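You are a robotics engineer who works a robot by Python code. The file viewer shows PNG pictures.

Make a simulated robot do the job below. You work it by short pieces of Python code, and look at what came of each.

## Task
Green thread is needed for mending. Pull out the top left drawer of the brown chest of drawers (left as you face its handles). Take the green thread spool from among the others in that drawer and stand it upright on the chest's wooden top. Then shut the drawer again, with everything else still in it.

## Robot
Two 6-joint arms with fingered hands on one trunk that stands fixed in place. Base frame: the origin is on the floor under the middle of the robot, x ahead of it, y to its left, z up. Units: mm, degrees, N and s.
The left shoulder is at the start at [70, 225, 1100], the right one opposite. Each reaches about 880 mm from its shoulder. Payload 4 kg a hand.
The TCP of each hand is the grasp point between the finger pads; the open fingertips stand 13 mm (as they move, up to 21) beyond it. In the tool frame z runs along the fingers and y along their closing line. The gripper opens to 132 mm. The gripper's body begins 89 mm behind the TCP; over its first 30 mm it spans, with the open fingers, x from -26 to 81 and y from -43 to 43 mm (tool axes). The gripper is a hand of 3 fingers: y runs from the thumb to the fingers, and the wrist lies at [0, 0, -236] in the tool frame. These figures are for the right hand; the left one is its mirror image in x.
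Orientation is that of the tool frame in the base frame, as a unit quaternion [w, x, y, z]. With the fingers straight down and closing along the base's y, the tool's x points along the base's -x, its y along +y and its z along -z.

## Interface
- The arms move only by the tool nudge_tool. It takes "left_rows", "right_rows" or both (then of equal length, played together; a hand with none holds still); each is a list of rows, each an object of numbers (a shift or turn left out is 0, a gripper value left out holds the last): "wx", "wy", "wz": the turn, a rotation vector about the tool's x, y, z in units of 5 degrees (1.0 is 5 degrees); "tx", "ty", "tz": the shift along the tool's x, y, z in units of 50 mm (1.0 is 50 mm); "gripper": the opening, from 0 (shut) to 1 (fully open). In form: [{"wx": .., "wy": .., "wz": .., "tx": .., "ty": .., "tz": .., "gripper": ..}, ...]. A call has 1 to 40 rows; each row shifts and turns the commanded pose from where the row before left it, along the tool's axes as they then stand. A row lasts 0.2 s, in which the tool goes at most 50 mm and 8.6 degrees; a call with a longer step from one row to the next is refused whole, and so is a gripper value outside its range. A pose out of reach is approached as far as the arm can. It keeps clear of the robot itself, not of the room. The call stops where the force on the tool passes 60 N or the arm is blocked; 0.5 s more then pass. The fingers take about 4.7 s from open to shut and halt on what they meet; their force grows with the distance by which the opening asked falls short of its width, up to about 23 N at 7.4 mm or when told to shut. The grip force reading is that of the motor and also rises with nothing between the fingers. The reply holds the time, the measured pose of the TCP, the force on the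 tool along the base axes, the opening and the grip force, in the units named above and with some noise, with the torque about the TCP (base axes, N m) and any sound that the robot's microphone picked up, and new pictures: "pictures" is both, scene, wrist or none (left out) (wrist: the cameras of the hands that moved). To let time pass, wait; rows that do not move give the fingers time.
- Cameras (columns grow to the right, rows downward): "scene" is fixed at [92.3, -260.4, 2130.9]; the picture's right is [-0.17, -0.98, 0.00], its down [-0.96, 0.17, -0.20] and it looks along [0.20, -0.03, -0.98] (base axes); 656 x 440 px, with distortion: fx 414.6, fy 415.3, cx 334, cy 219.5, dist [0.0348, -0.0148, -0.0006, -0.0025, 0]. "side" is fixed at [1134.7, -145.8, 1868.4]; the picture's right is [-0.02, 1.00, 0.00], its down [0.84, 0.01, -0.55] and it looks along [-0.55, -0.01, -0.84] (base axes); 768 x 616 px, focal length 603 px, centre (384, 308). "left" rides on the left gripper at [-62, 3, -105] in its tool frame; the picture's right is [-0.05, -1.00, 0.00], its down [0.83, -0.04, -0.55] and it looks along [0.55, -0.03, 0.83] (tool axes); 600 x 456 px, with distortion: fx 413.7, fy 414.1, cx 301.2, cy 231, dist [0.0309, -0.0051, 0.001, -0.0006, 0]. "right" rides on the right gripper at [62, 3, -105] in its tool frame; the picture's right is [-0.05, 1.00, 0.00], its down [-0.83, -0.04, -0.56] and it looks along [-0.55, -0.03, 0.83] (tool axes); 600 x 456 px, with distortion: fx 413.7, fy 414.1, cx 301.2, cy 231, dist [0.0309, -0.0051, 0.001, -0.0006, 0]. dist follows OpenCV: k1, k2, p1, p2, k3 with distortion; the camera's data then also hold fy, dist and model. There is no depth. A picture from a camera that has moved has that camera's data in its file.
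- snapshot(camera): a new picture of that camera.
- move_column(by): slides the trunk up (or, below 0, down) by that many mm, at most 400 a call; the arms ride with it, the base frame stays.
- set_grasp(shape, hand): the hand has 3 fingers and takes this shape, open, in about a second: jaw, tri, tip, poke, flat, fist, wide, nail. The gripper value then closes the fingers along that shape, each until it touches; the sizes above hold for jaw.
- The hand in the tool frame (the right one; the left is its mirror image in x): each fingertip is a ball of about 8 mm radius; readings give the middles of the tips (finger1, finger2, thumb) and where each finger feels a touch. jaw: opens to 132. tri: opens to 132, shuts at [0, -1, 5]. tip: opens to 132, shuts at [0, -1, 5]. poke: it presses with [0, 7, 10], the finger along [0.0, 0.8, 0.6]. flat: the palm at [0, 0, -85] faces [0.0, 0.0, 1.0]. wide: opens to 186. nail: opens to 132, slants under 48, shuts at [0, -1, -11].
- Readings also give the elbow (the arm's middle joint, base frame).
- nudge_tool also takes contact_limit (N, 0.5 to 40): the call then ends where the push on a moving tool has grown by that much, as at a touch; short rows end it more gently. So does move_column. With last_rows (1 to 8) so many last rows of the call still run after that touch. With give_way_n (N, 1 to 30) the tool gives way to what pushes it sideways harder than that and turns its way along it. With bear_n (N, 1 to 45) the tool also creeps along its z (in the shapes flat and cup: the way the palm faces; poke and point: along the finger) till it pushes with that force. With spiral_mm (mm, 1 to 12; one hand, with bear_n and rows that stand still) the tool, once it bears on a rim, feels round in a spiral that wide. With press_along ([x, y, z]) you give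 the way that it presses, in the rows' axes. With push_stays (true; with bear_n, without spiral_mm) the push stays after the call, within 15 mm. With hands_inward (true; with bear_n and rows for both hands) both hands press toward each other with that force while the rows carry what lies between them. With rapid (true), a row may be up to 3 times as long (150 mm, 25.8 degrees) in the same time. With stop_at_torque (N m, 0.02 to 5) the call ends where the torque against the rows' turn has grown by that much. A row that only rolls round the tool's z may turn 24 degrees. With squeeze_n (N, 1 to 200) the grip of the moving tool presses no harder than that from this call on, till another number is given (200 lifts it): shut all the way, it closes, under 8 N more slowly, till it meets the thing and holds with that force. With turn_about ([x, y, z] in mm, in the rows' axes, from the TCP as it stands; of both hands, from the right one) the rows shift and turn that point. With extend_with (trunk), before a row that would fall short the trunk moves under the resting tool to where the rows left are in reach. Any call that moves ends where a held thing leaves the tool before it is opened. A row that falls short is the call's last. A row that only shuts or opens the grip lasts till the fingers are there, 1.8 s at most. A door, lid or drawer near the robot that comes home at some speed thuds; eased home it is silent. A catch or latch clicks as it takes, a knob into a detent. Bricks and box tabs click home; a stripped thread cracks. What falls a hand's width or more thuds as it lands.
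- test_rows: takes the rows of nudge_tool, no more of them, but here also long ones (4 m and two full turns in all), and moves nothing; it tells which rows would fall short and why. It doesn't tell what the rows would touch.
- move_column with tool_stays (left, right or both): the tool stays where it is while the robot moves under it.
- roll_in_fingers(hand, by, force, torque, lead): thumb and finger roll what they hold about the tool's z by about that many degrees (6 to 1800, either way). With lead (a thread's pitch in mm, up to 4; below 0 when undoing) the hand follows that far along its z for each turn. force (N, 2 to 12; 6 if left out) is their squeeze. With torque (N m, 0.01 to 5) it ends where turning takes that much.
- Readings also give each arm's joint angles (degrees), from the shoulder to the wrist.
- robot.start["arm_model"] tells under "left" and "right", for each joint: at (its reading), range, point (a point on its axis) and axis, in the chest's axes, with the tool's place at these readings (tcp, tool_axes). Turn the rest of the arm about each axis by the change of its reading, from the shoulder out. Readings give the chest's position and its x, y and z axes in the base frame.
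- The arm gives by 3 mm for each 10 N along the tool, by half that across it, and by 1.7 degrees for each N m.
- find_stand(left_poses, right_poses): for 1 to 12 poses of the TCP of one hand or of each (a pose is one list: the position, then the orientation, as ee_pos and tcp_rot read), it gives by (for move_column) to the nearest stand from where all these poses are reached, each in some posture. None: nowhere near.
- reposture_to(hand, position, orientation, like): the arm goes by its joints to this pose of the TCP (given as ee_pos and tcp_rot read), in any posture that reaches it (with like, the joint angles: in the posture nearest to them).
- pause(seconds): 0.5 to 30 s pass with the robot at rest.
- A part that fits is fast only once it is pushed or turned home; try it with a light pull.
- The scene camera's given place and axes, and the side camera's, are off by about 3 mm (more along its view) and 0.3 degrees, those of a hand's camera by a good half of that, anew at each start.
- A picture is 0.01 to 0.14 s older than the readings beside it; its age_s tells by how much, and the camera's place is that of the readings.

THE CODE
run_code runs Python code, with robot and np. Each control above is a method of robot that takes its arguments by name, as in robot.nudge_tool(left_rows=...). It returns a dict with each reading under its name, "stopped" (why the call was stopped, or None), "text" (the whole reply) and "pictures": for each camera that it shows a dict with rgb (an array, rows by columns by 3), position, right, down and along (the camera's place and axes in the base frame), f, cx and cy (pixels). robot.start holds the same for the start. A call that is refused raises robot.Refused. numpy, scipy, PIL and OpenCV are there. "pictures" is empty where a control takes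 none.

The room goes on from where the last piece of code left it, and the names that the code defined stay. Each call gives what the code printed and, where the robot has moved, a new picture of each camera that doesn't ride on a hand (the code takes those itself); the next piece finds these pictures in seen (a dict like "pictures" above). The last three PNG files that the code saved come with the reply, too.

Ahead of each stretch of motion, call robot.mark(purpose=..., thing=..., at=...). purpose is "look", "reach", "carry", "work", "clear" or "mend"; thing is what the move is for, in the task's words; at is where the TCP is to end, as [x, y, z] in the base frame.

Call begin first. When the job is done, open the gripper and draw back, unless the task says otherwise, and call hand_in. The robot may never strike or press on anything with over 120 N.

Request:
begin()

```text
The code runs in /workdir/runs/start0.
time_s: 0.0
left_ee_pos: [664.7, 225.1, 1080.6]
left_tcp_rot: [0.004, 0.0, 1.0, -0.001]
left_ft_force: [-0.3, -0.5, -0.1]
left_wrist_torque: [-0.03, 0.0, 0.02]
left_opening: 132.1
left_grasp_force: 0.1
left_shape: jaw
left_fingertips: [[-12.8, 74.3, 4.2], [11.5, 74.0, 5.8], [0.2, -75.0, 4.0]]
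left_joint angles: [135.3, 0.0, 0.0, 46.9, 0.1, -86.8, 89.9]
left_elbow: [319.7, 226.4, 1307.2]
right_ee_pos: [669.0, -224.6, 1114.5]
right_tcp_rot: [-0.004, 0.0, 1.0, 0.0]
right_ft_force: [0.1, -0.2, 0.3]
right_wrist_torque: [-0.02, -0.02, 0.02]
right_opening: 132.0
right_grasp_force: 0.0
right_shape: jaw
right_fingertips: [[12.0, 73.7, 5.2], [-11.6, 74.1, 4.9], [-0.1, -74.7, 4.5]]
right_joint angles: [130.8, 0.0, 0.0, 32.6, 0.0, -97.6, -90.0]
right_elbow: [332.8, -222.8, 1289.1]
trunk travel left (down, up): [-633.0, 207.0]
chest position: [22.6, 0.5, 1100.3]
chest axes: [[0.9998, 0.0, -0.0192], [0.0, 1.0, 0.0], [0.0192, 0.0, 0.9998]]
at 0 s; pictures: scene, side
```

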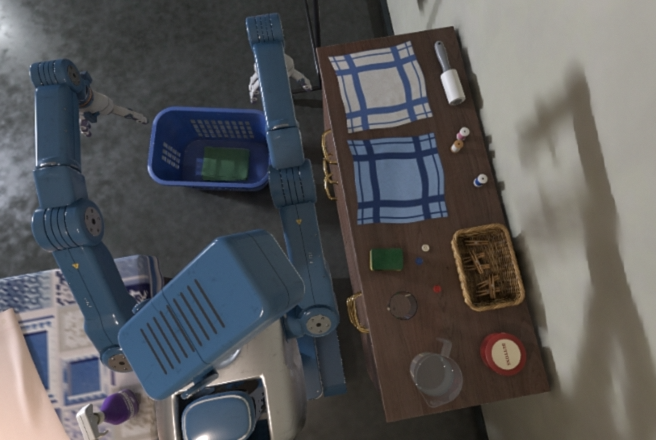

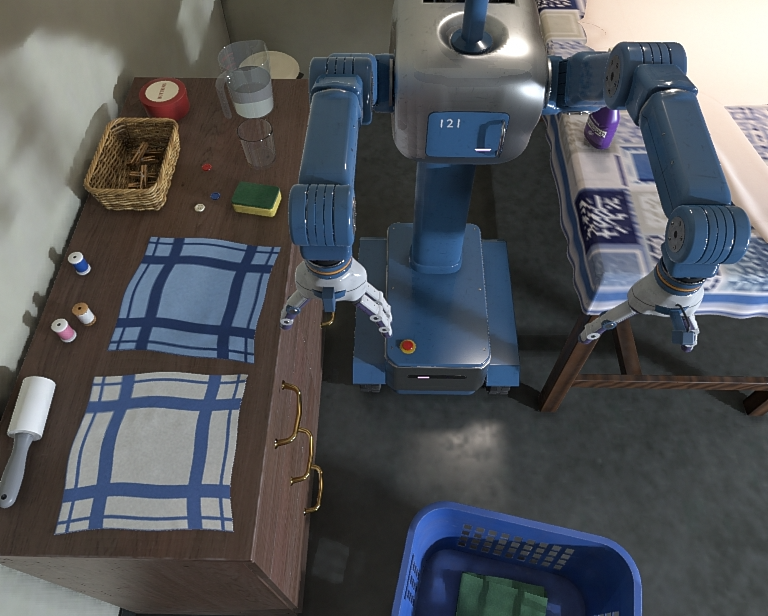

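```python
from PIL import Image
import cv2, json
print(robot.start.keys())
print(robot.start['arm_model'])
P={}
for c in ['scene','side','left','right']:
    r=robot.snapshot(camera=c)
    P[c]=r['pictures'][c]
    print(c,{k:v for k,v in P[c].items() if k!='rgb'})
def save(img,name,box=None,s=2):
    im=Image.fromarray(img)
    if box: im=im.crop(box)
    im=im.resize((int(im.width*s),int(im.height*s)),Image.LANCZOS)
    im.save(name)
save(P['scene']['rgb'],'a.png',(280,0,600,440),3)
save(P['side']['rgb'],'b.png',(0,200,420,616),3)
Image.fromarray(np.hstack([P['left']['rgb'],P['right']['rgb']])).save('c.png')
```

```text
dict_keys(['stopped', 'text', 'time_s', 'left_ee_pos', 'left_tcp_rot', 'left_ft_force', 'left_wrist_torque', 'left_opening', 'left_grasp_force', 'left_shape', 'left_fingertips', 'left_joint angles', 'left_elbow', 'right_ee_pos', 'right_tcp_rot', 'right_ft_force', 'right_wrist_torque', 'right_opening', 'right_grasp_force', 'right_shape', 'right_fingertips', 'right_joint angles', 'right_elbow', 'trunk travel left (down, up)', 'chest position', 'chest axes', 'pictures', 'arm_model'])
{'left': {'at': [135.29, 0.02, 0.0, 46.89, 0.08, -86.79, 89.91], 'range': [[-66.0, 170.0], [-23.0, 147.0], [0.0, 0.0], [2.0, 144.0], [-164.0, 164.0], [-115.0, 115.0], [-172.0, 172.0]], 'point': [[48.8, 155.0, 1.4], [48.8, 225.0, 1.4], [115.6, 225.0, 71.4], [293.0, 225.1, 214.2], [394.8, 225.1, 243.3], [610.7, 225.2, 241.5], [613.3, 225.1, 186.5]], 'axis': [[0.0, -1.0, 0.0], [-0.7241, 0.0, 0.6897], [0.0, 0.0, 0.0], [-0.0002, 1.0, -0.0002], [-1.0, -0.0002, 0.0087], [0.0002, -1.0, 0.0017], [-0.0474, 0.0017, 0.9989]], 'slides': [False, False, False, False, False, False, False], 'tcp': [621.9, 224.8, 5.4], 'tool_axes': [[-0.9989, 0.0013, -0.0474], [0.0013, 1.0, -0.0016], [0.0474,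 -0.0017, -0.9989]]}, 'right': {'at': [130.83, -0.02, 0.0, 32.6, 0.01, -97.63, -89.97], 'range': [[-66.0, 170.0], [-23.0, 147.0], [0.0, 0.0], [2.0, 144.0], [-164.0, 164.0], [-115.0, 115.0], [-172.0, 172.0]], 'point': [[48.8, -155.0, 1.4], [48.8, -225.0, 1.4], [120.8, -225.0, 66.0], [308.8, -224.9, 194.6], [404.2, -224.9, 240.7], [617.2, -224.8, 275.6], [618.8, -224.8, 220.7]], 'axis': [[0.0, -1.0, 0.0], [0.6682, 0.0, -0.7439], [0.0, 0.0, 0.0], [-0.0002, 1.0, -0.0002], [0.9868, 0.0002, 0.1621], [0.0002, -1.0, -0.0001], [0.0296, 0.0001, -0.9996]], 'slides': [False, False, False, False, False, False, False], 'tcp': [624.2, -224.8, 39.4], 'tool_axes': [[-0.9996, 0.0002, -0.0296], [0.0002, 1.0, 0.0001], [0.0296, 0.0001, -0.9996]]}}
scene {'position': array([  92.3, -260.4, 2130.9]), 'right': array([-0.1729, -0.9849,  0.    ]), 'down': array([-0.9648,  0.1694, -0.201 ]), 'along': array([ 0.198 , -0.0348, -0.9796]), 'f': 414.6, 'cx': 334.0, 'cy': 219.5, 'fy': 415.3, 'dist': array([ 0.0348, -0.0148, -0.0006, -0.0025,  0.    ]), 'model': 'radial', 'age_s': 0.101}
side {'position': array([1134.7, -145.8, 1868.4]), 'right': array([-0.0171,  0.9999,  0.    ]), 'down': array([ 0.8376,  0.0143, -0.5461]), 'along': array([-0.546 , -0.0093, -0.8377]), 'f': 603.2, 'cx': 384.0, 'cy': 308.0, 'age_s': 0.093}
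left {'position': array([ 726. ,  228.1, 1186.6]), 'right': array([ 0.0512, -0.9987,  0.0022]), 'down': array([-0.8359, -0.0416,  0.5474]), 'along': array([-0.5465, -0.0299, -0.8369]), 'f': 413.7, 'cx': 301.2, 'cy': 231.0, 'fy': 414.1, 'dist': array([ 0.0309, -0.0051,  0.001 , -0.0006,  0.    ]), 'model': 'radial', 'age_s': 0.05}
right {'position': array([ 607.9, -222.1, 1220.1]), 'right': array([ 0.0525,  0.9986, -0.0014]), 'down': array([ 0.8361, -0.0432,  0.5469]), 'along': array([ 0.5461, -0.0299, -0.8372]), 'f': 413.7, 'cx': 301.2, 'cy': 231.0, 'fy': 414.1, 'dist': array([ 0.0309, -0.0051,  0.001 , -0.0006,  0.    ]), 'model': 'radial', 'age_s': 0.05}
at 0 s; pictures: a.png, b.png, c.png
```

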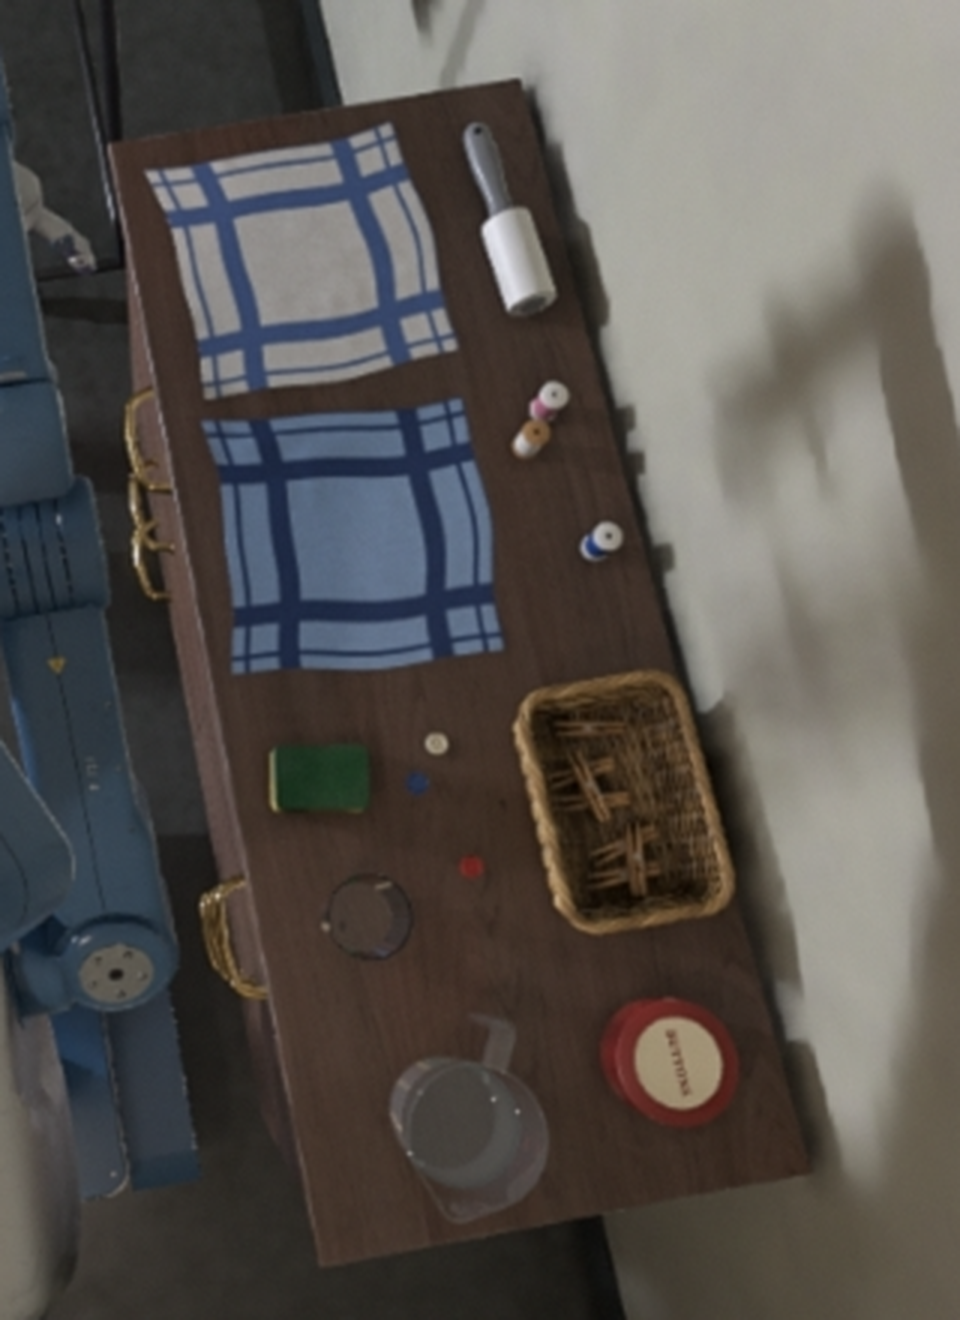

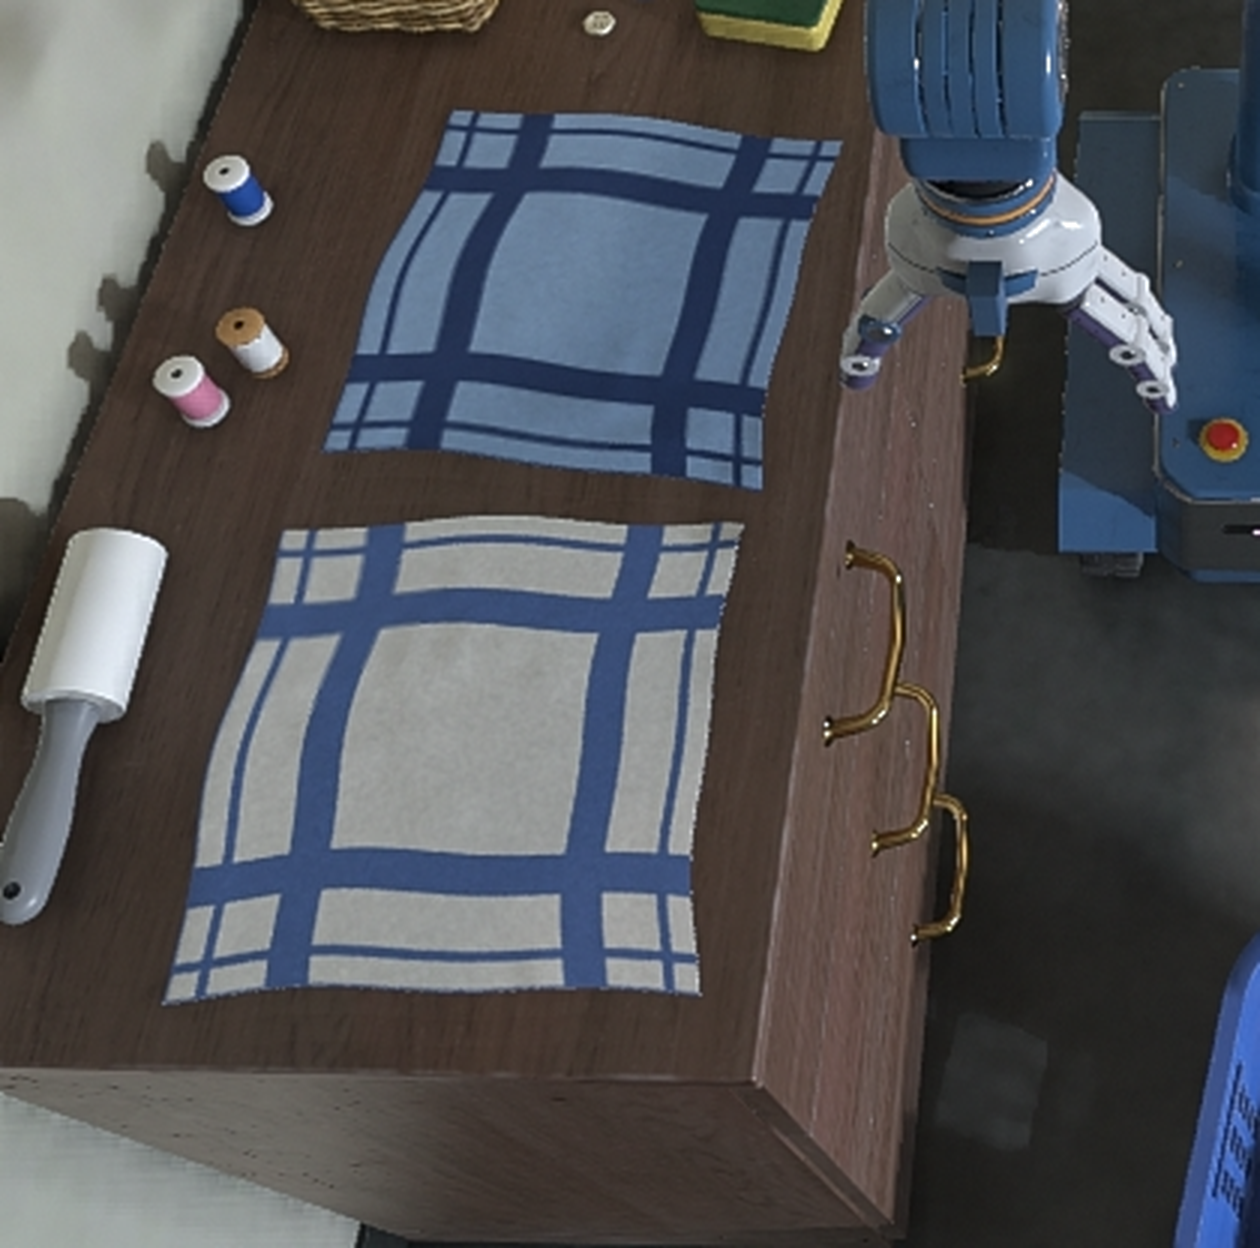

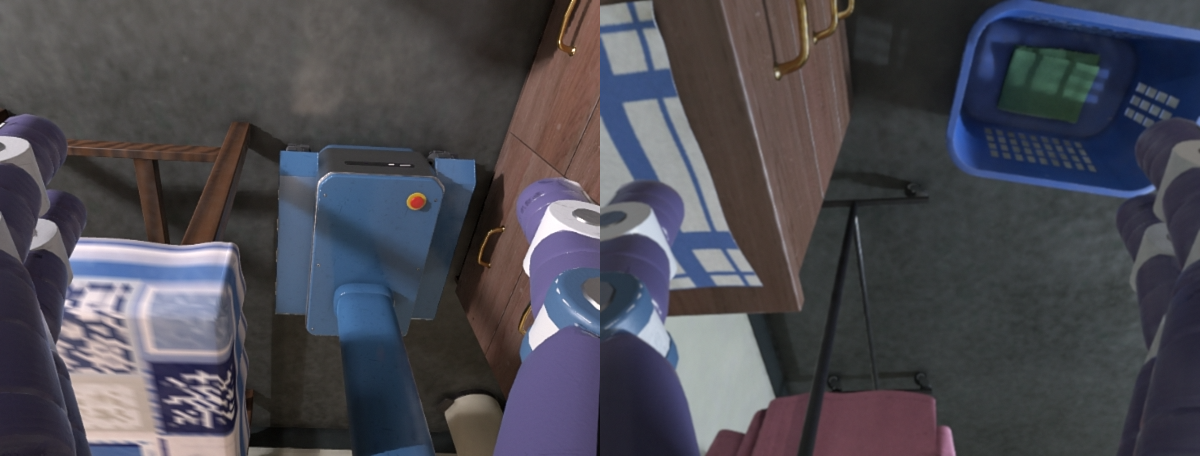

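```python
from scipy.spatial.transform import Rotation as Rot, Slerp
from PIL import ImageDraw
def camR(c):
    M=np.array([c['right'],c['down'],c['along']],float).T
    u,s,vt=np.linalg.svd(M); return u@vt
def Kd(c):
    K=np.array([[c['f'],0,c['cx']],[0,c.get('fy',c['f']),c['cy']],[0,0,1.]])
    return K,np.array(c.get('dist',np.zeros(5)),float)
def ray(c,u,v):
    K,d=Kd(c)
    p=cv2.undistortPoints(np.array([[[u,v]]],float),K,d)[0,0]
    r=camR(c)@np.array([p[0],p[1],1.]); return np.array(c['position'],float),r/np.linalg.norm(r)
def proj(c,X):
    K,d=Kd(c); X=np.atleast_2d(np.array(X,float))
    q=(X-np.array(c['position']))@camR(c)
    return cv2.projectPoints(q,np.zeros(3),np.zeros(3),K,d)[0].reshape(-1,2)
def tri(obs):
    A=np.zeros((3,3));b=np.zeros(3);rs=[]
    for c,u,v in obs:
        o,r=ray(c,u,v);M=np.eye(3)-np.outer(r,r);A+=M;b+=M@o;rs.append((o,M))
    X=np.linalg.solve(A,b)
    return X.round(1),[round(float(np.linalg.norm(M@(X-o))),1) for o,M in rs]
def onz(c,u,v,z):
    o,r=ray(c,u,v);return (o+r*(z-o[2])/r[2]).round(1)
def crop(img,box,s=8,step=10,gain=1.0):
    a=np.clip(img.astype(float)*gain,0,255).astype(np.uint8)
    im=Image.fromarray(a).crop(box); im=im.resize((int(im.width*s),int(im.height*s)),Image.BICUBIC)
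    d=ImageDraw.Draw(im)
    for x in range((box[0]//step+1)*step,box[2],step):
        X=(x-box[0]+.5)*s; d.line([(X,0),(X,8)],fill=(255,255,0)); d.text((X-8,10),str(x),fill=(255,255,0))
        for y in range((box[1]//step+1)*step,box[3],step):
            Y=(y-box[1]+.5)*s; d.ellipse([X-1,Y-1,X+1,Y+1],fill=(0,255,255))
    for y in range((box[1]//step+1)*step,box[3],step):
        Y=(y-box[1]+.5)*s; d.line([(0,Y),(8,Y)],fill=(255,255,0)); d.text((10,Y-5),str(y),fill=(255,255,0))
    return im
def avg(cam,n=5):
    L=[robot.snapshot(camera=cam)['pictures'][cam] for i in range(n)]
    c=dict(L[-1]); c['rgb']=np.mean([l['rgb'] for l in L],0).round().astype(np.uint8)
    for k in ['position','right','down','along']: c[k]=np.mean([l[k] for l in L],0)
    return c
P0={c:avg(c,4) for c in ['scene','side','right','left']}
crop(P0['side']['rgb'],(235,365,345,580),6,gain=1.3).save('a.png')
crop(P0['scene']['rgb'],(300,30,380,210),7,gain=1.5).save('b.png')
crop(P0['right']['rgb'],(100,0,280,330),4,step=20,gain=1.3).save('c.png')
```

```text
at 0 s; pictures: a.png, b.png, c.png
```

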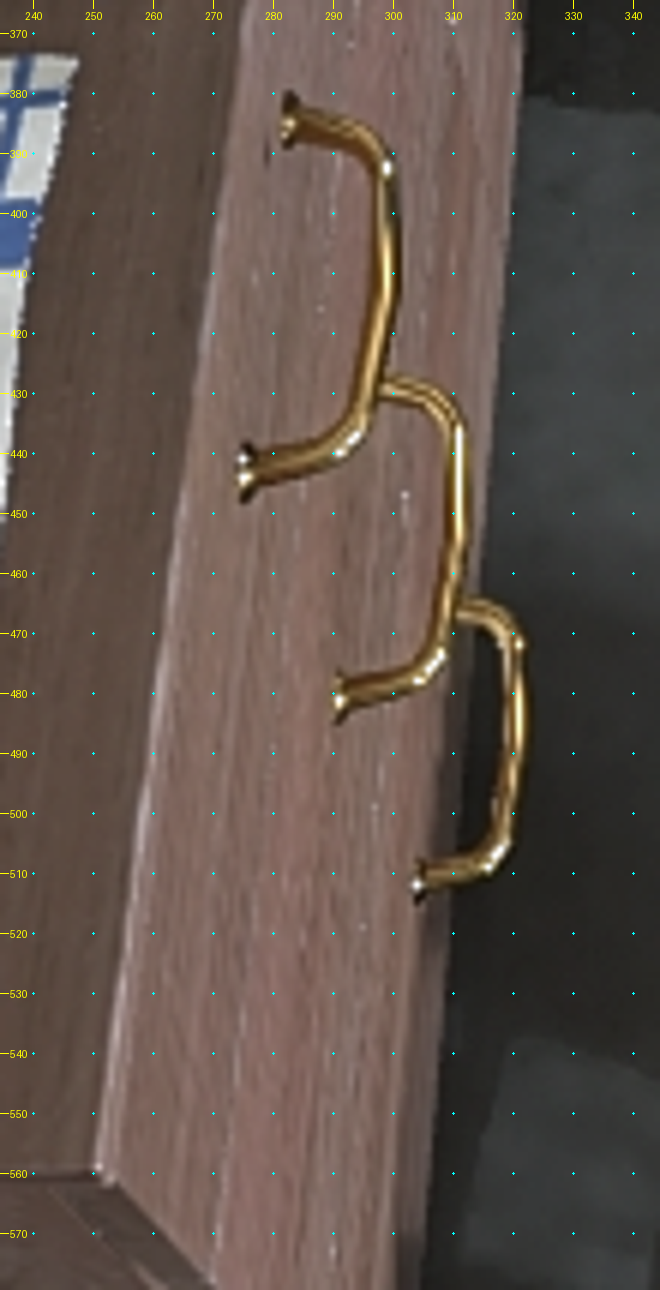

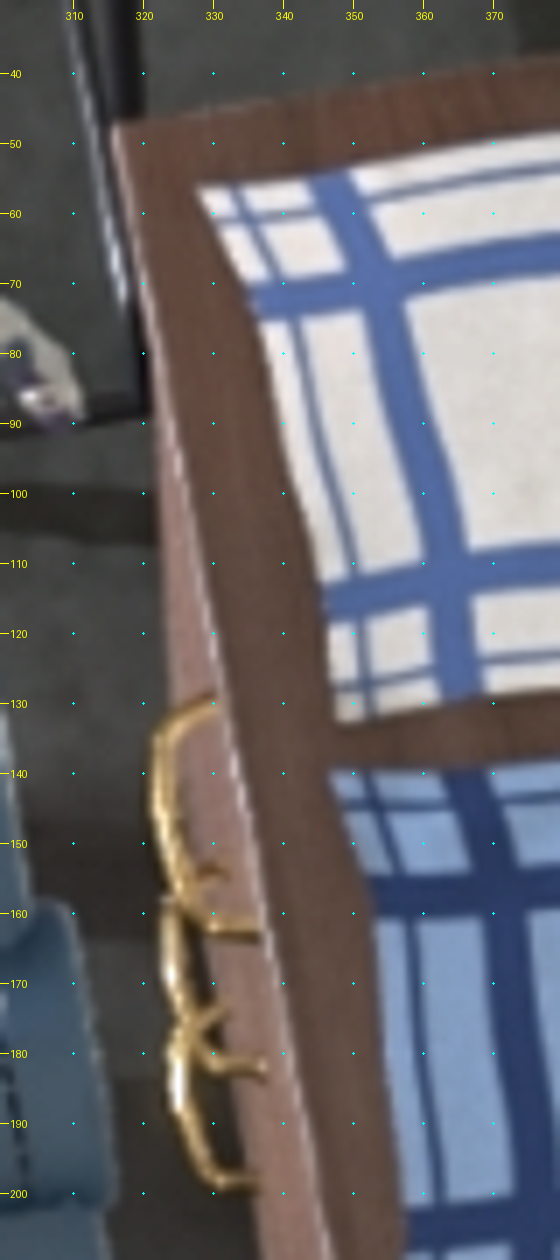

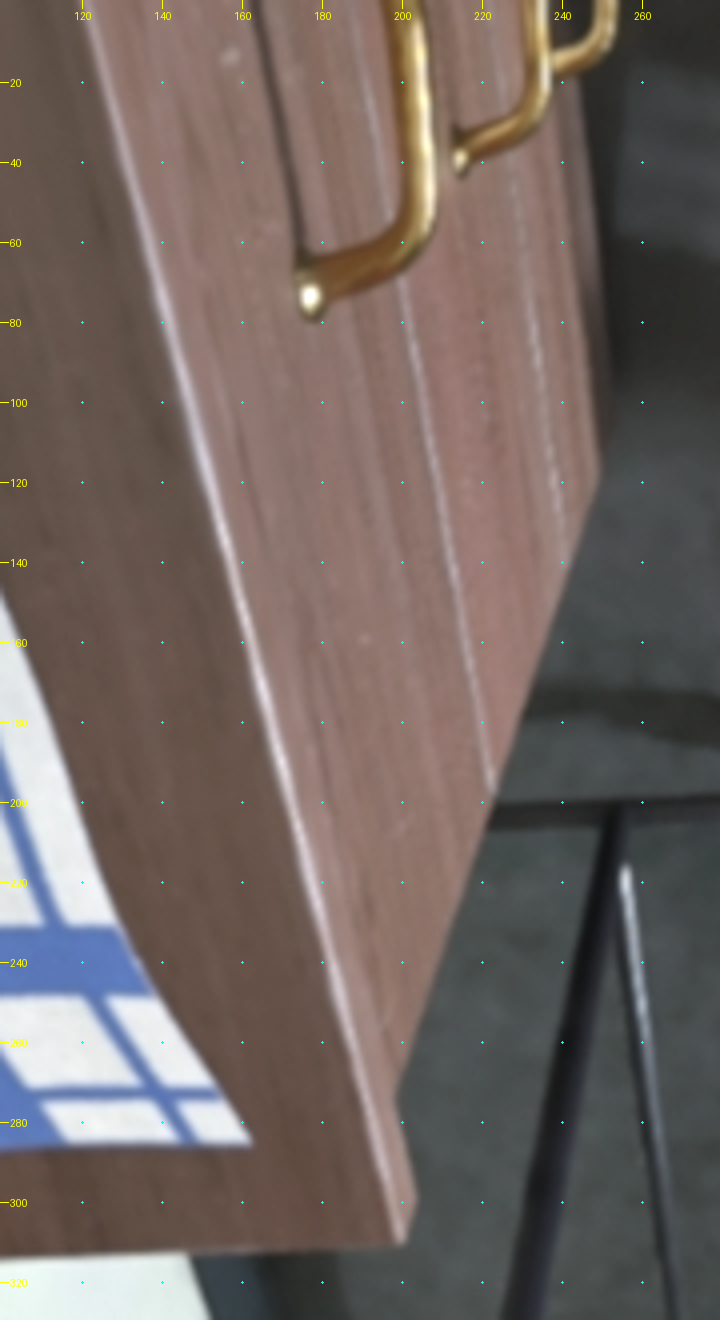

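```python
S,D,Rr,Ll=P0['scene'],P0['side'],P0['right'],P0['left']
print('top corner',tri([(S,315.7,47.5),(D,251,560),(Rr,200,310.5)]))
print('cloth corner',tri([(S,327.5,56),(D,233.3,531.3),(Rr,163,286)]))
print('cloth corner2',tri([(S,347.5,132.7),(D,247.7,374)]))
print('handle foot far',tri([(D,275.3,443.3),(Rr,176.5,70.5)]), tri([(D,275.3,443.3),(Rr,176.5,70.5),(S,332,129.5)]))
print('handle foot near',tri([(D,282.7,384.5),(S,338,162.3)]))
print('handle mid',tri([(D,299,413),(S,322.5,148)]))
print('handle far corner',tri([(D,293.5,437),(S,323.3,135),(Rr,201.5,58.5)]))
print('handle near corner',tri([(D,297.5,390),(S,327.5,160.3)]))
print('handle2 foot far',tri([(D,291,480.5),(Rr,214,37.5)]))
print('handle3 foot far',tri([(D,304,511),(S,332,174)]))
for z in [780,790,800]:
  print([onz(S,u,v,z) for u,v in [(315.7,47.5),(453,26),(550,391),(386.5,422)]])
  print([onz(D,u,v,z) for u,v in [(251,560),(275,370),(134,78)]])
  print([onz(Rr,u,v,z) for u,v in [(200,310.5),(120,0)]])
```

```text
top corner (array([ 950.2, -355.7,  857.7]), [7.9, 3.2, 5.4])
cloth corner (array([ 908.2, -389.1,  861.8]), [7.4, 3.3, 5.2])
cloth corner2 (array([ 627.5, -403.9,  858.7]), [4.8, 4.8])
handle foot far (array([ 708.3, -370.8,  716.2]), [1.4, 1.4]) (array([ 708. , -367. ,  719.2]), [2.4, 4.2, 6.0])
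handle foot near (array([ 580.9, -364.3,  719.5]), [3.7, 3.7])
handle mid (array([ 644. , -321.4,  719.4]), [6.3, 6.3])
handle far corner (array([ 694.6, -333.5,  718.8]), [1.4, 7.6, 6.8])
handle near corner (array([ 594.1, -330.1,  722.1]), [5.2, 5.2])
handle2 foot far (array([ 708.4, -370.5,  474.5]), [1.1, 1.1])
handle3 foot far (array([ 706.7, -363.9,  201.5]), [5.6, 5.6])
[array([ 999.8, -353.3,  780. ]), array([ 997.8, -860.9,  780. ]), array([-272.2, -864.6,  780. ]), array([-273.2, -357.3,  780. ])]
[array([ 938.3, -374.3,  780. ]), array([ 578.4, -375.4,  780. ]), array([-349.3, -887.8,  780. ])]
[array([1024.5, -391.3,  780. ]), array([ 632.2, -391.3,  780. ])]
[array([ 993.1, -352.6,  790. ]), array([ 991.1, -856.5,  790. ]), array([-269.5, -860.1,  790. ]), array([-270.5, -356.5,  790. ])]
[array([ 940.1, -372.2,  790. ]), array([ 583.5, -373.2,  790. ]), array([-335.7, -881. ,  790. ])]
[array([1015. , -387.4,  790. ]), array([ 631.6, -387.4,  790. ])]
[array([ 986.4, -352. ,  800. ]), array([ 984.4, -852. ,  800. ]), array([-266.8, -855.6,  800. ]), array([-267.8, -355.8,  800. ])]
[array([ 941.9, -370.1,  800. ]), array([ 588.7, -371.1,  800. ]), array([-322.1, -874.2,  800. ])]
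[array([1005.5, -383.6,  800. ]), array([ 631.1, -383.6,  800. ])]
at 0 s; pictures: none, as the robot has not moved
```

```python
def ortho(c,z,xr,yr,s=1.0,step=50,gain=1.2):
    xs=np.arange(xr[1],xr[0],-1/s); ys=np.arange(yr[1],yr[0],-1/s)
    X,Y=np.meshgrid(xs,ys,indexing='ij')
    uv=proj(c,np.stack([X.ravel(),Y.ravel(),np.full(X.size,z)],1)).astype(np.float32)
    im=cv2.remap(c['rgb'],uv[:,0].reshape(X.shape),uv[:,1].reshape(X.shape),cv2.INTER_CUBIC)
    im=Image.fromarray(np.clip(im*gain,0,255).astype(np.uint8)); d=ImageDraw.Draw(im)
    for x in range(int(np.ceil(xr[0]/step))*step,xr[1],step):
        d.text((2,(xr[1]-x)*s-5),str(x),fill=(255,255,0))
        for y in range(int(np.ceil(yr[0]/step))*step,yr[1],step):
            d.ellipse([(yr[1]-y)*s-1,(xr[1]-x)*s-1,(yr[1]-y)*s+1,(xr[1]-x)*s+1],fill=(0,255,255))
    for y in range(int(np.ceil(yr[0]/step))*step,yr[1],step): d.text(((yr[1]-y)*s-10,2),str(y),fill=(255,255,0))
    return im
Image.fromarray(np.hstack([ortho(S,858,(-300,1000),(-880,-300),.9),ortho(D,858,(-300,1000),(-880,-300),.9)])).save('a.png')
from scipy.optimize import least_squares
AM=robot.start['arm_model']
def q2R(q): return Rot.from_quat([q[1],q[2],q[3],q[0]]).as_matrix()
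def R2q(R):
    q=Rot.from_matrix(R).as_quat(); return [float(q[3]),float(q[0]),float(q[1]),float(q[2])]
def fk(q,cp,ca,hand='right'):
    m=AM[hand]; R=np.eye(3); t=np.zeros(3); pts=[]
    for i in range(7):
        p=np.array(m['point'][i]); a=np.array(m['axis'][i]); pts.append(R@p+t)
        if np.linalg.norm(a)<.5: continue
        Ri=Rot.from_rotvec(a/np.linalg.norm(a)*np.radians(q[i]-m['at'][i])).as_matrix()
        t=t+R@(p-Ri@p); R=R@Ri
    C=np.array(ca).T
    return C@(R@np.array(m['tcp'])+t)+cp, C@R@np.array(m['tool_axes']).T, [C@p+cp for p in pts]
st=robot.start
print(fk(st['right_joint angles'],np.array(st['chest position']),st['chest axes']))
print(st['right_ee_pos'],q2R(st['right_tcp_rot']))
crop(D['rgb'],(260,170,420,360),6,gain=1.0).save('b.png')
crop(D['rgb'],(560,180,768,380),5,gain=1.0).save('c.png')
```

```text
(array([ 647.56942904, -224.49917507, 1127.40714549]), array([[-9.99968419e-01, -3.25076318e-05,  1.04018057e-02],
       [-3.38674512e-05,  1.00000001e+00,  1.52438147e-04],
       [-1.04018312e-02,  1.46140043e-04, -9.99968393e-01]]), [array([  71.41712, -154.5    , 1100.76276]), array([  71.41712, -224.5    , 1100.76276]), array([ 144.67611939, -224.53376598, 1163.92908648]), array([ 335.17306065, -224.51258416, 1288.79405347]), array([ 431.46225677, -224.54811147, 1333.00273857]), array([ 645.10585557, -224.5115807 , 1363.69430502]), array([ 645.6514565 , -224.50869329, 1308.77456511])])
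[669.0, -224.6, 1114.5] [[-0.999968    0.         -0.00799987]
 [ 0.          1.          0.        ]
 [ 0.00799987  0.         -0.999968  ]]
at 0 s; pictures: a.png, b.png, c.png
```

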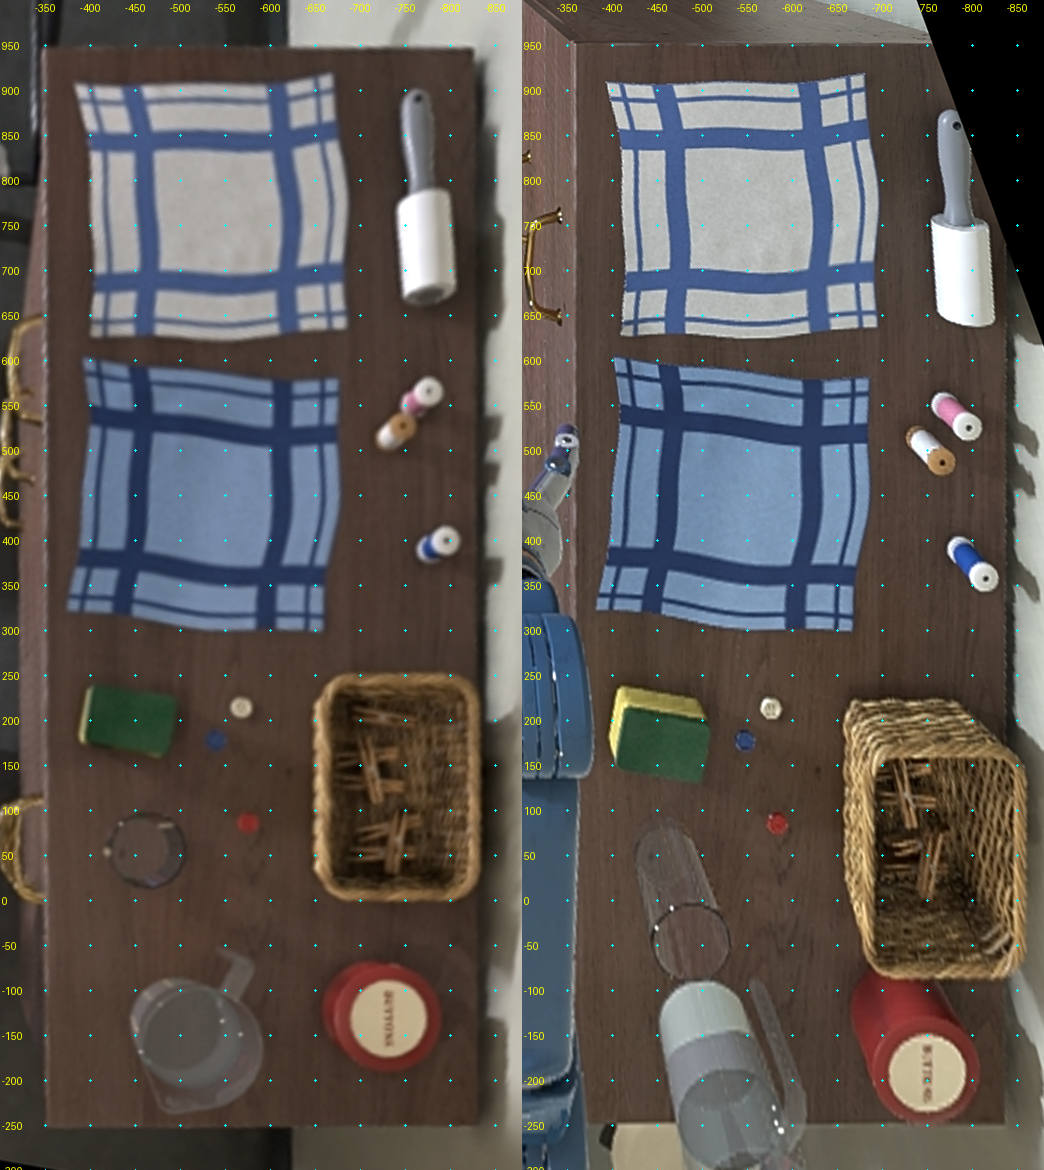

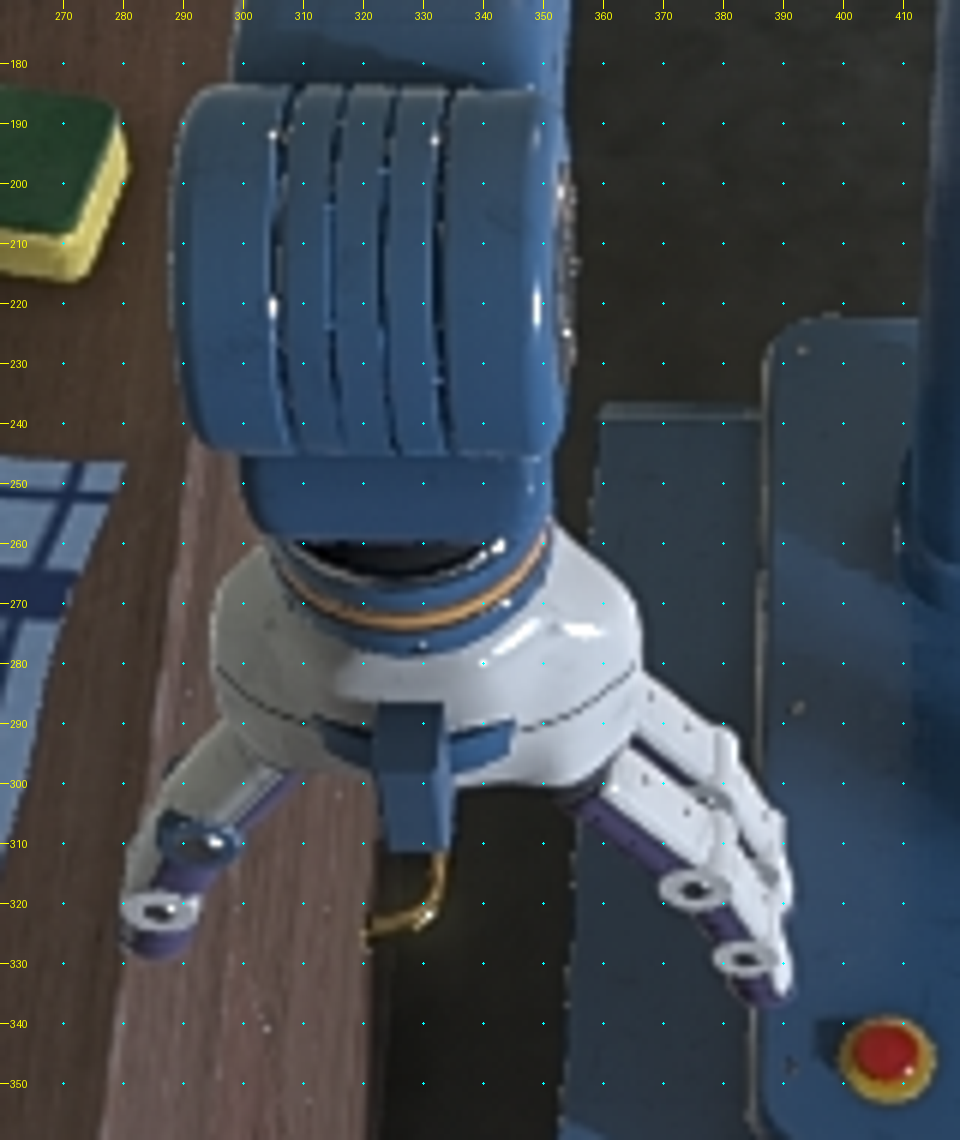

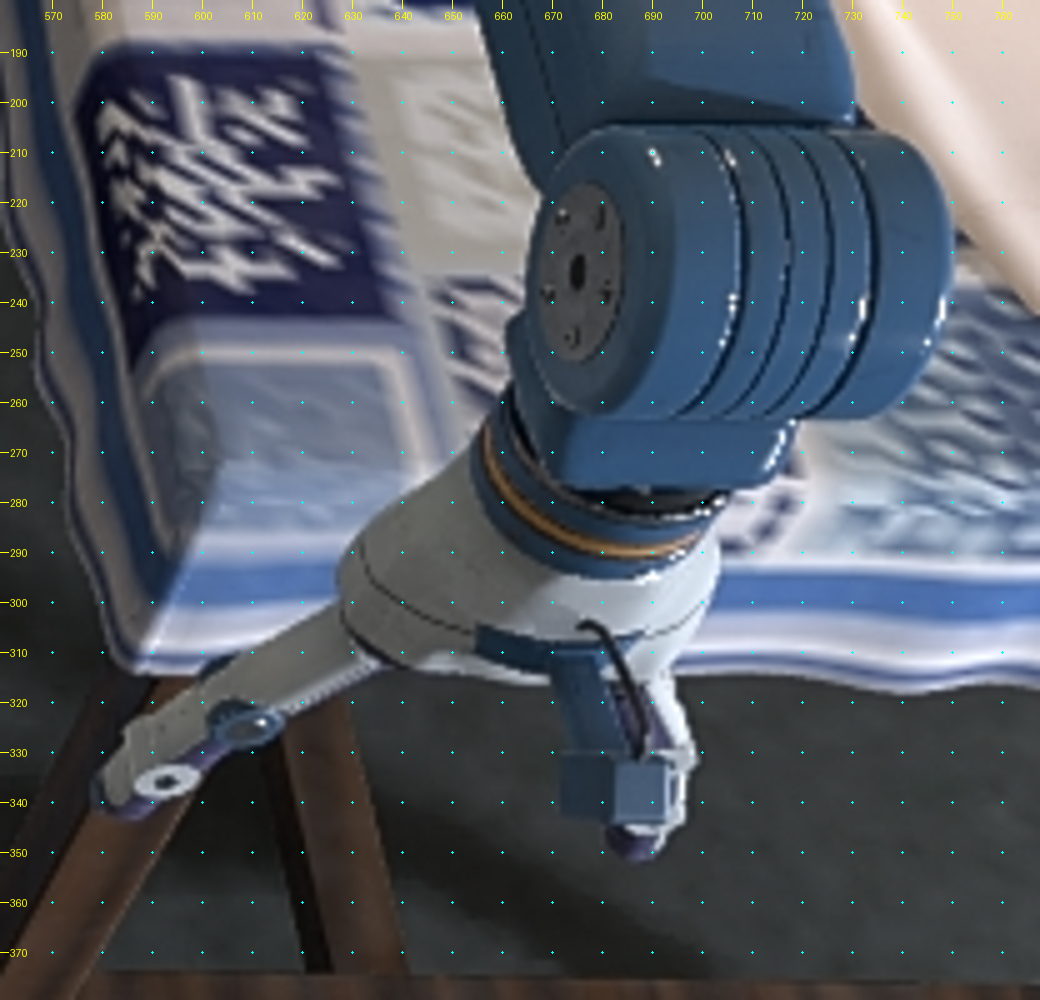

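```python
def overlay(c,box,s,pts,gain=1.0,step=10):
    im=crop(c['rgb'],box,s,step=step,gain=gain); d=ImageDraw.Draw(im)
    for X,col in pts:
        for u,v in proj(c,X):
            U=(u-box[0]+.5)*s;V=(v-box[1]+.5)*s
            d.ellipse([U-4,V-4,U+4,V+4],outline=col,width=2)
    return im
pts=[]
for h in ['left','right']:
    R=q2R(st[h+'_tcp_rot']);p=np.array(st[h+'_ee_pos'])
    T=np.array(st[h+'_fingertips'])@R.T+p
    pts.append((T,'red')); pts.append((p+R@[0,0,-236],'red'))
    p2,R2,J=fk(st[h+'_joint angles'],np.array(st['chest position']),st['chest axes'],h)
    pts.append((np.array(st[h+'_fingertips'])@R2.T+p2,'lime')); pts.append((np.array(J),'lime'))
    print(h,R.T@(p-p2))
overlay(D,(260,30,768,370),2.6,pts,step=50).save('a.png')
overlay(S,(20,0,340,260),4,pts,step=50,gain=1.3).save('b.png')
r=robot.snapshot(camera='side'); print(r['text'])
```

```text
left [-20.19206727   0.04789651  13.36254241]
right [-21.5331407   -0.10082493  12.73529064]
taken
at 0 s; pictures: a.png, b.png
```

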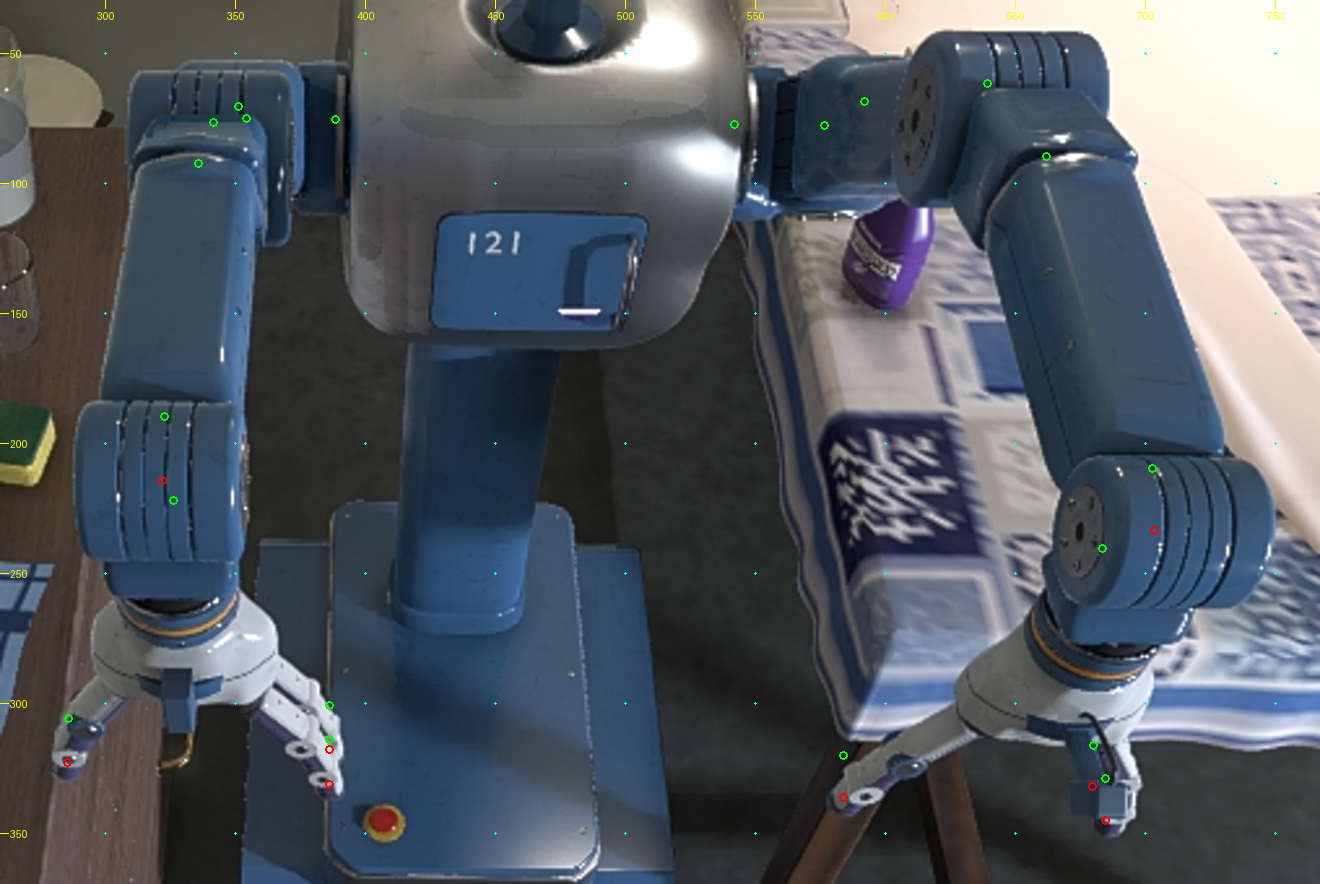

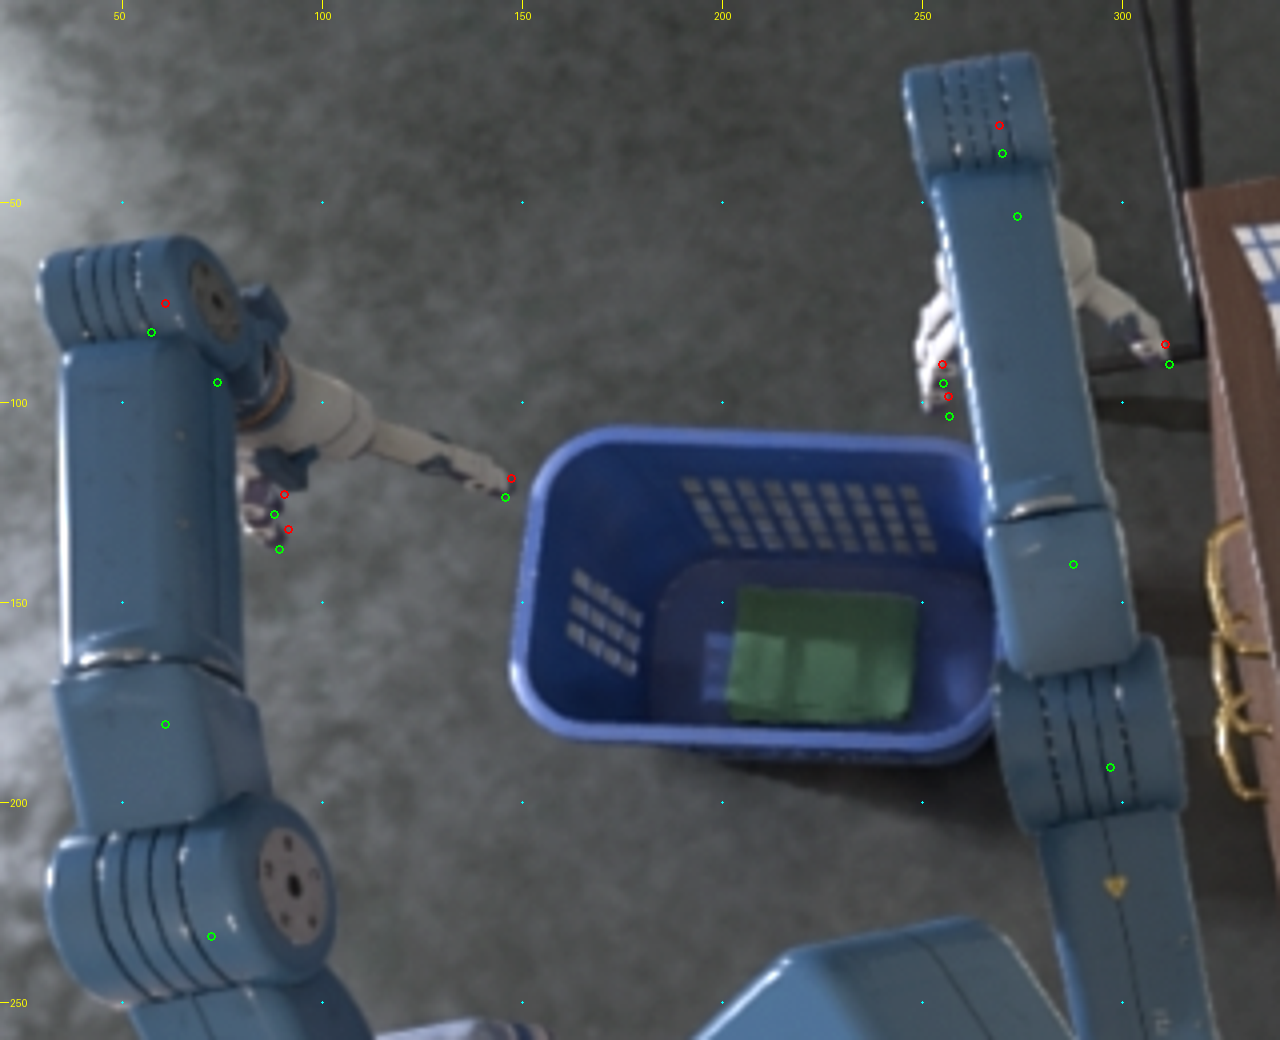

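```python
R0=np.diag([-1.,1,-1])
def ori(tilt=0,lean=0,yaw=0):
    # tilt: fingers point toward -y ; lean: fingers point toward +x ; yaw about vertical (applied first)
    return Rot.from_euler('x',-tilt,degrees=True).as_matrix()@Rot.from_euler('y',-lean,degrees=True).as_matrix()@Rot.from_euler('z',yaw,degrees=True).as_matrix()@R0
print(ori(20).round(2),ori(0,20).round(2))
def pose(p,R): return [float(x) for x in p]+R2q(R)
def fs(L):
    r=robot.find_stand(right_poses=L); return r['text']
for a in [15,20,25,30]:
    for d in [200,250,280,310]:
        print(a,d,fs([pose([644,-328,715],ori(a)),pose([644,-328+d,715],ori(a))]))
print('place',fs([pose([265,-530,890],ori())]))
for x in [450,550,650,700,750]:
    print('pick',x,fs([pose([x,-220,650],ori())]))
```

```text
[[-1.    0.    0.  ]
 [ 0.    0.94 -0.34]
 [ 0.   -0.34 -0.94]] [[-0.94  0.    0.34]
 [ 0.    1.    0.  ]
 [-0.34  0.   -0.94]]
15 200 by: -100.0
15 250 by: None
15 280 by: None
15 310 by: None
20 200 by: -100.0
20 250 by: None
20 280 by: None
20 310 by: None
25 200 by: None
25 250 by: None
25 280 by: None
25 310 by: None
30 200 by: None
30 250 by: None
30 280 by: None
30 310 by: None
place by: None
pick 450 by: 0.0
pick 550 by: -100.0
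pick 650 by: -200.0
pick 700 by: None
pick 750 by: None
at 0 s; pictures: scene, side
```

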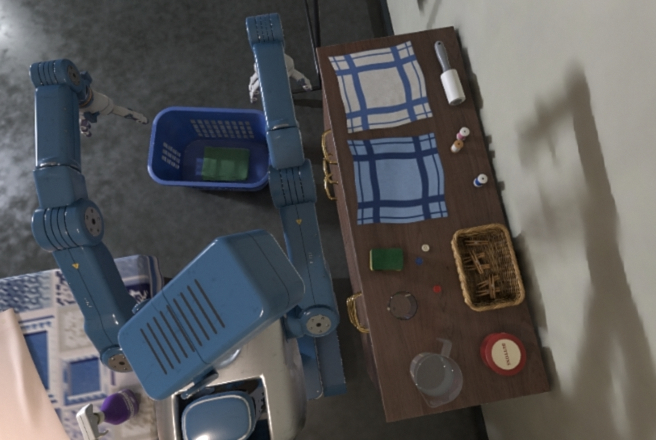

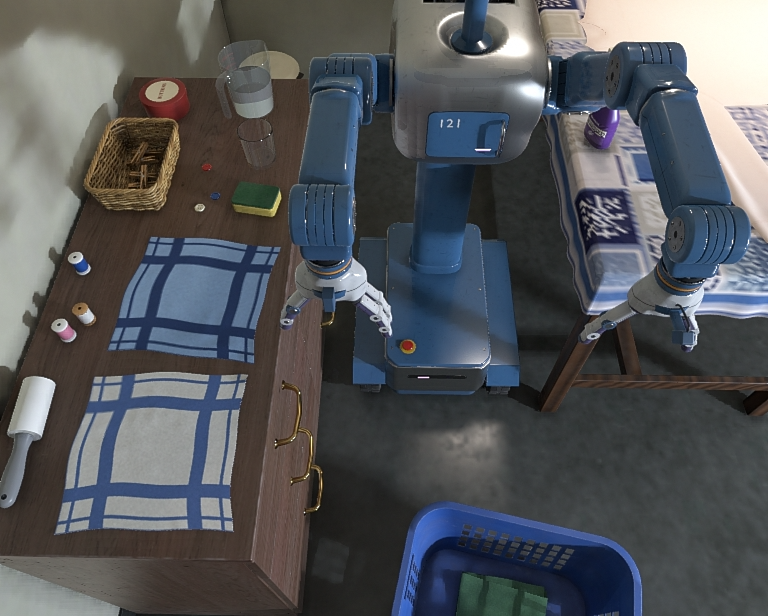

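```python
C0=np.array(st['chest axes']).T; cp0=np.array(st['chest position'])
def FK(q,dz=0,hand='right'):
    p,R,J=fk(q,cp0,st['chest axes'],hand)
    o=np.array([0,0,dz])
    return C0@(p+o),C0@R,[C0@(j+o) for j in J]
print(FK(st['right_joint angles'])[:2],FK(st['left_joint angles'],0,'left')[0])
idx=[0,1,3,4,5,6]
def IK(p,R,dz=0,q0=None,hand='right',marg=0):
    m=AM[hand]; rg=np.array(m['range'])[idx]; lo=rg[:,0]+marg; hi=rg[:,1]-marg
    q0=np.array(m['at'] if q0 is None else q0,float)
    def f(x):
        q=np.zeros(7);q[idx]=x;pp,RR,_=FK(q,dz,hand)
        return np.r_[pp-p,200*Rot.from_matrix(RR@R.T).as_rotvec()]
    s=least_squares(f,np.clip(q0[idx],lo+1e-3,hi-1e-3),bounds=(lo,hi),max_nfev=40)
    q=np.zeros(7);q[idx]=s.x
    return q.round(1),round(float(np.linalg.norm(s.fun)),1)
np.set_printoptions(suppress=True,linewidth=160)
for dz in [0,-100,-180]:
  for a in [17]:
    q=None
    for d in [0,150,200,230,260,290]:
        q,e=IK(np.array([644,-328+d,715.]),ori(a),dz,q); print(dz,a,d,q,e)
```

```text
(array([ 669.08613235, -224.49917507, 1114.74833102]), array([[-9.99968140e-01, -2.96952415e-05, -8.79966776e-03],
       [-3.38674512e-05,  1.00000001e+00,  1.52438147e-04],
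       [ 8.79964283e-03,  1.46734961e-04, -9.99968114e-01]])) [ 665.2737721   225.07866668 1081.20937771]
0 17 0 [106.8   4.    0.   63.9 -26.6 -43.8 -74.2] 0.0
0 17 150 [105.3 -13.1   0.   59.6 -17.7 -49.5 -65.2] 0.0
0 17 200 [103.1 -18.1   0.   54.1 -15.6 -53.6 -62.5] 0.0
0 17 230 [101.2 -20.8   0.   49.6 -14.8 -56.8 -60.8] 0.0
0 17 260 [ 98.2 -23.    0.   43.1 -14.5 -61.  -59.4] 1.1
0 17 290 [ 76.5 -23.    0.    2.  -19.9 -83.7 -63.1] 11.4
-100 17 0 [120.1   4.3   0.   70.4 -25.2 -50.2 -77.2] 0.0
-100 17 150 [118.8 -14.    0.   66.4 -12.4 -54.9 -70.2] 0.0
-100 17 200 [117.1 -19.3   0.   61.5  -9.2 -58.6 -67.7] 0.0
-100 17 230 [115.5 -22.2   0.   57.5  -8.  -61.4 -65.9] 0.0
-100 17 260 [111.5 -23.    0.   49.1  -6.7 -67.1 -65.6] 9.5
-100 17 290 [103.7 -23.    0.   33.9  -6.9 -76.9 -65.2] 22.3
-180 17 0 [128.5   4.3   0.   70.8 -23.4 -57.7 -80.7] 0.0
-180 17 150 [127.3 -14.1   0.   66.8  -9.5 -62.2 -74.1] 0.0
-180 17 200 [125.6 -19.4   0.   62.   -6.  -65.8 -71.5] 0.0
-180 17 230 [124.  -22.3   0.   58.   -4.5 -68.5 -69.7] 0.0
-180 17 260 [119.9 -23.    0.   49.5  -3.3 -74.2 -68.9] 9.9
-180 17 290 [112.2 -23.    0.   34.8  -3.5 -83.6 -67.8] 22.7
at 0 s; pictures: none, as the robot has not moved
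```

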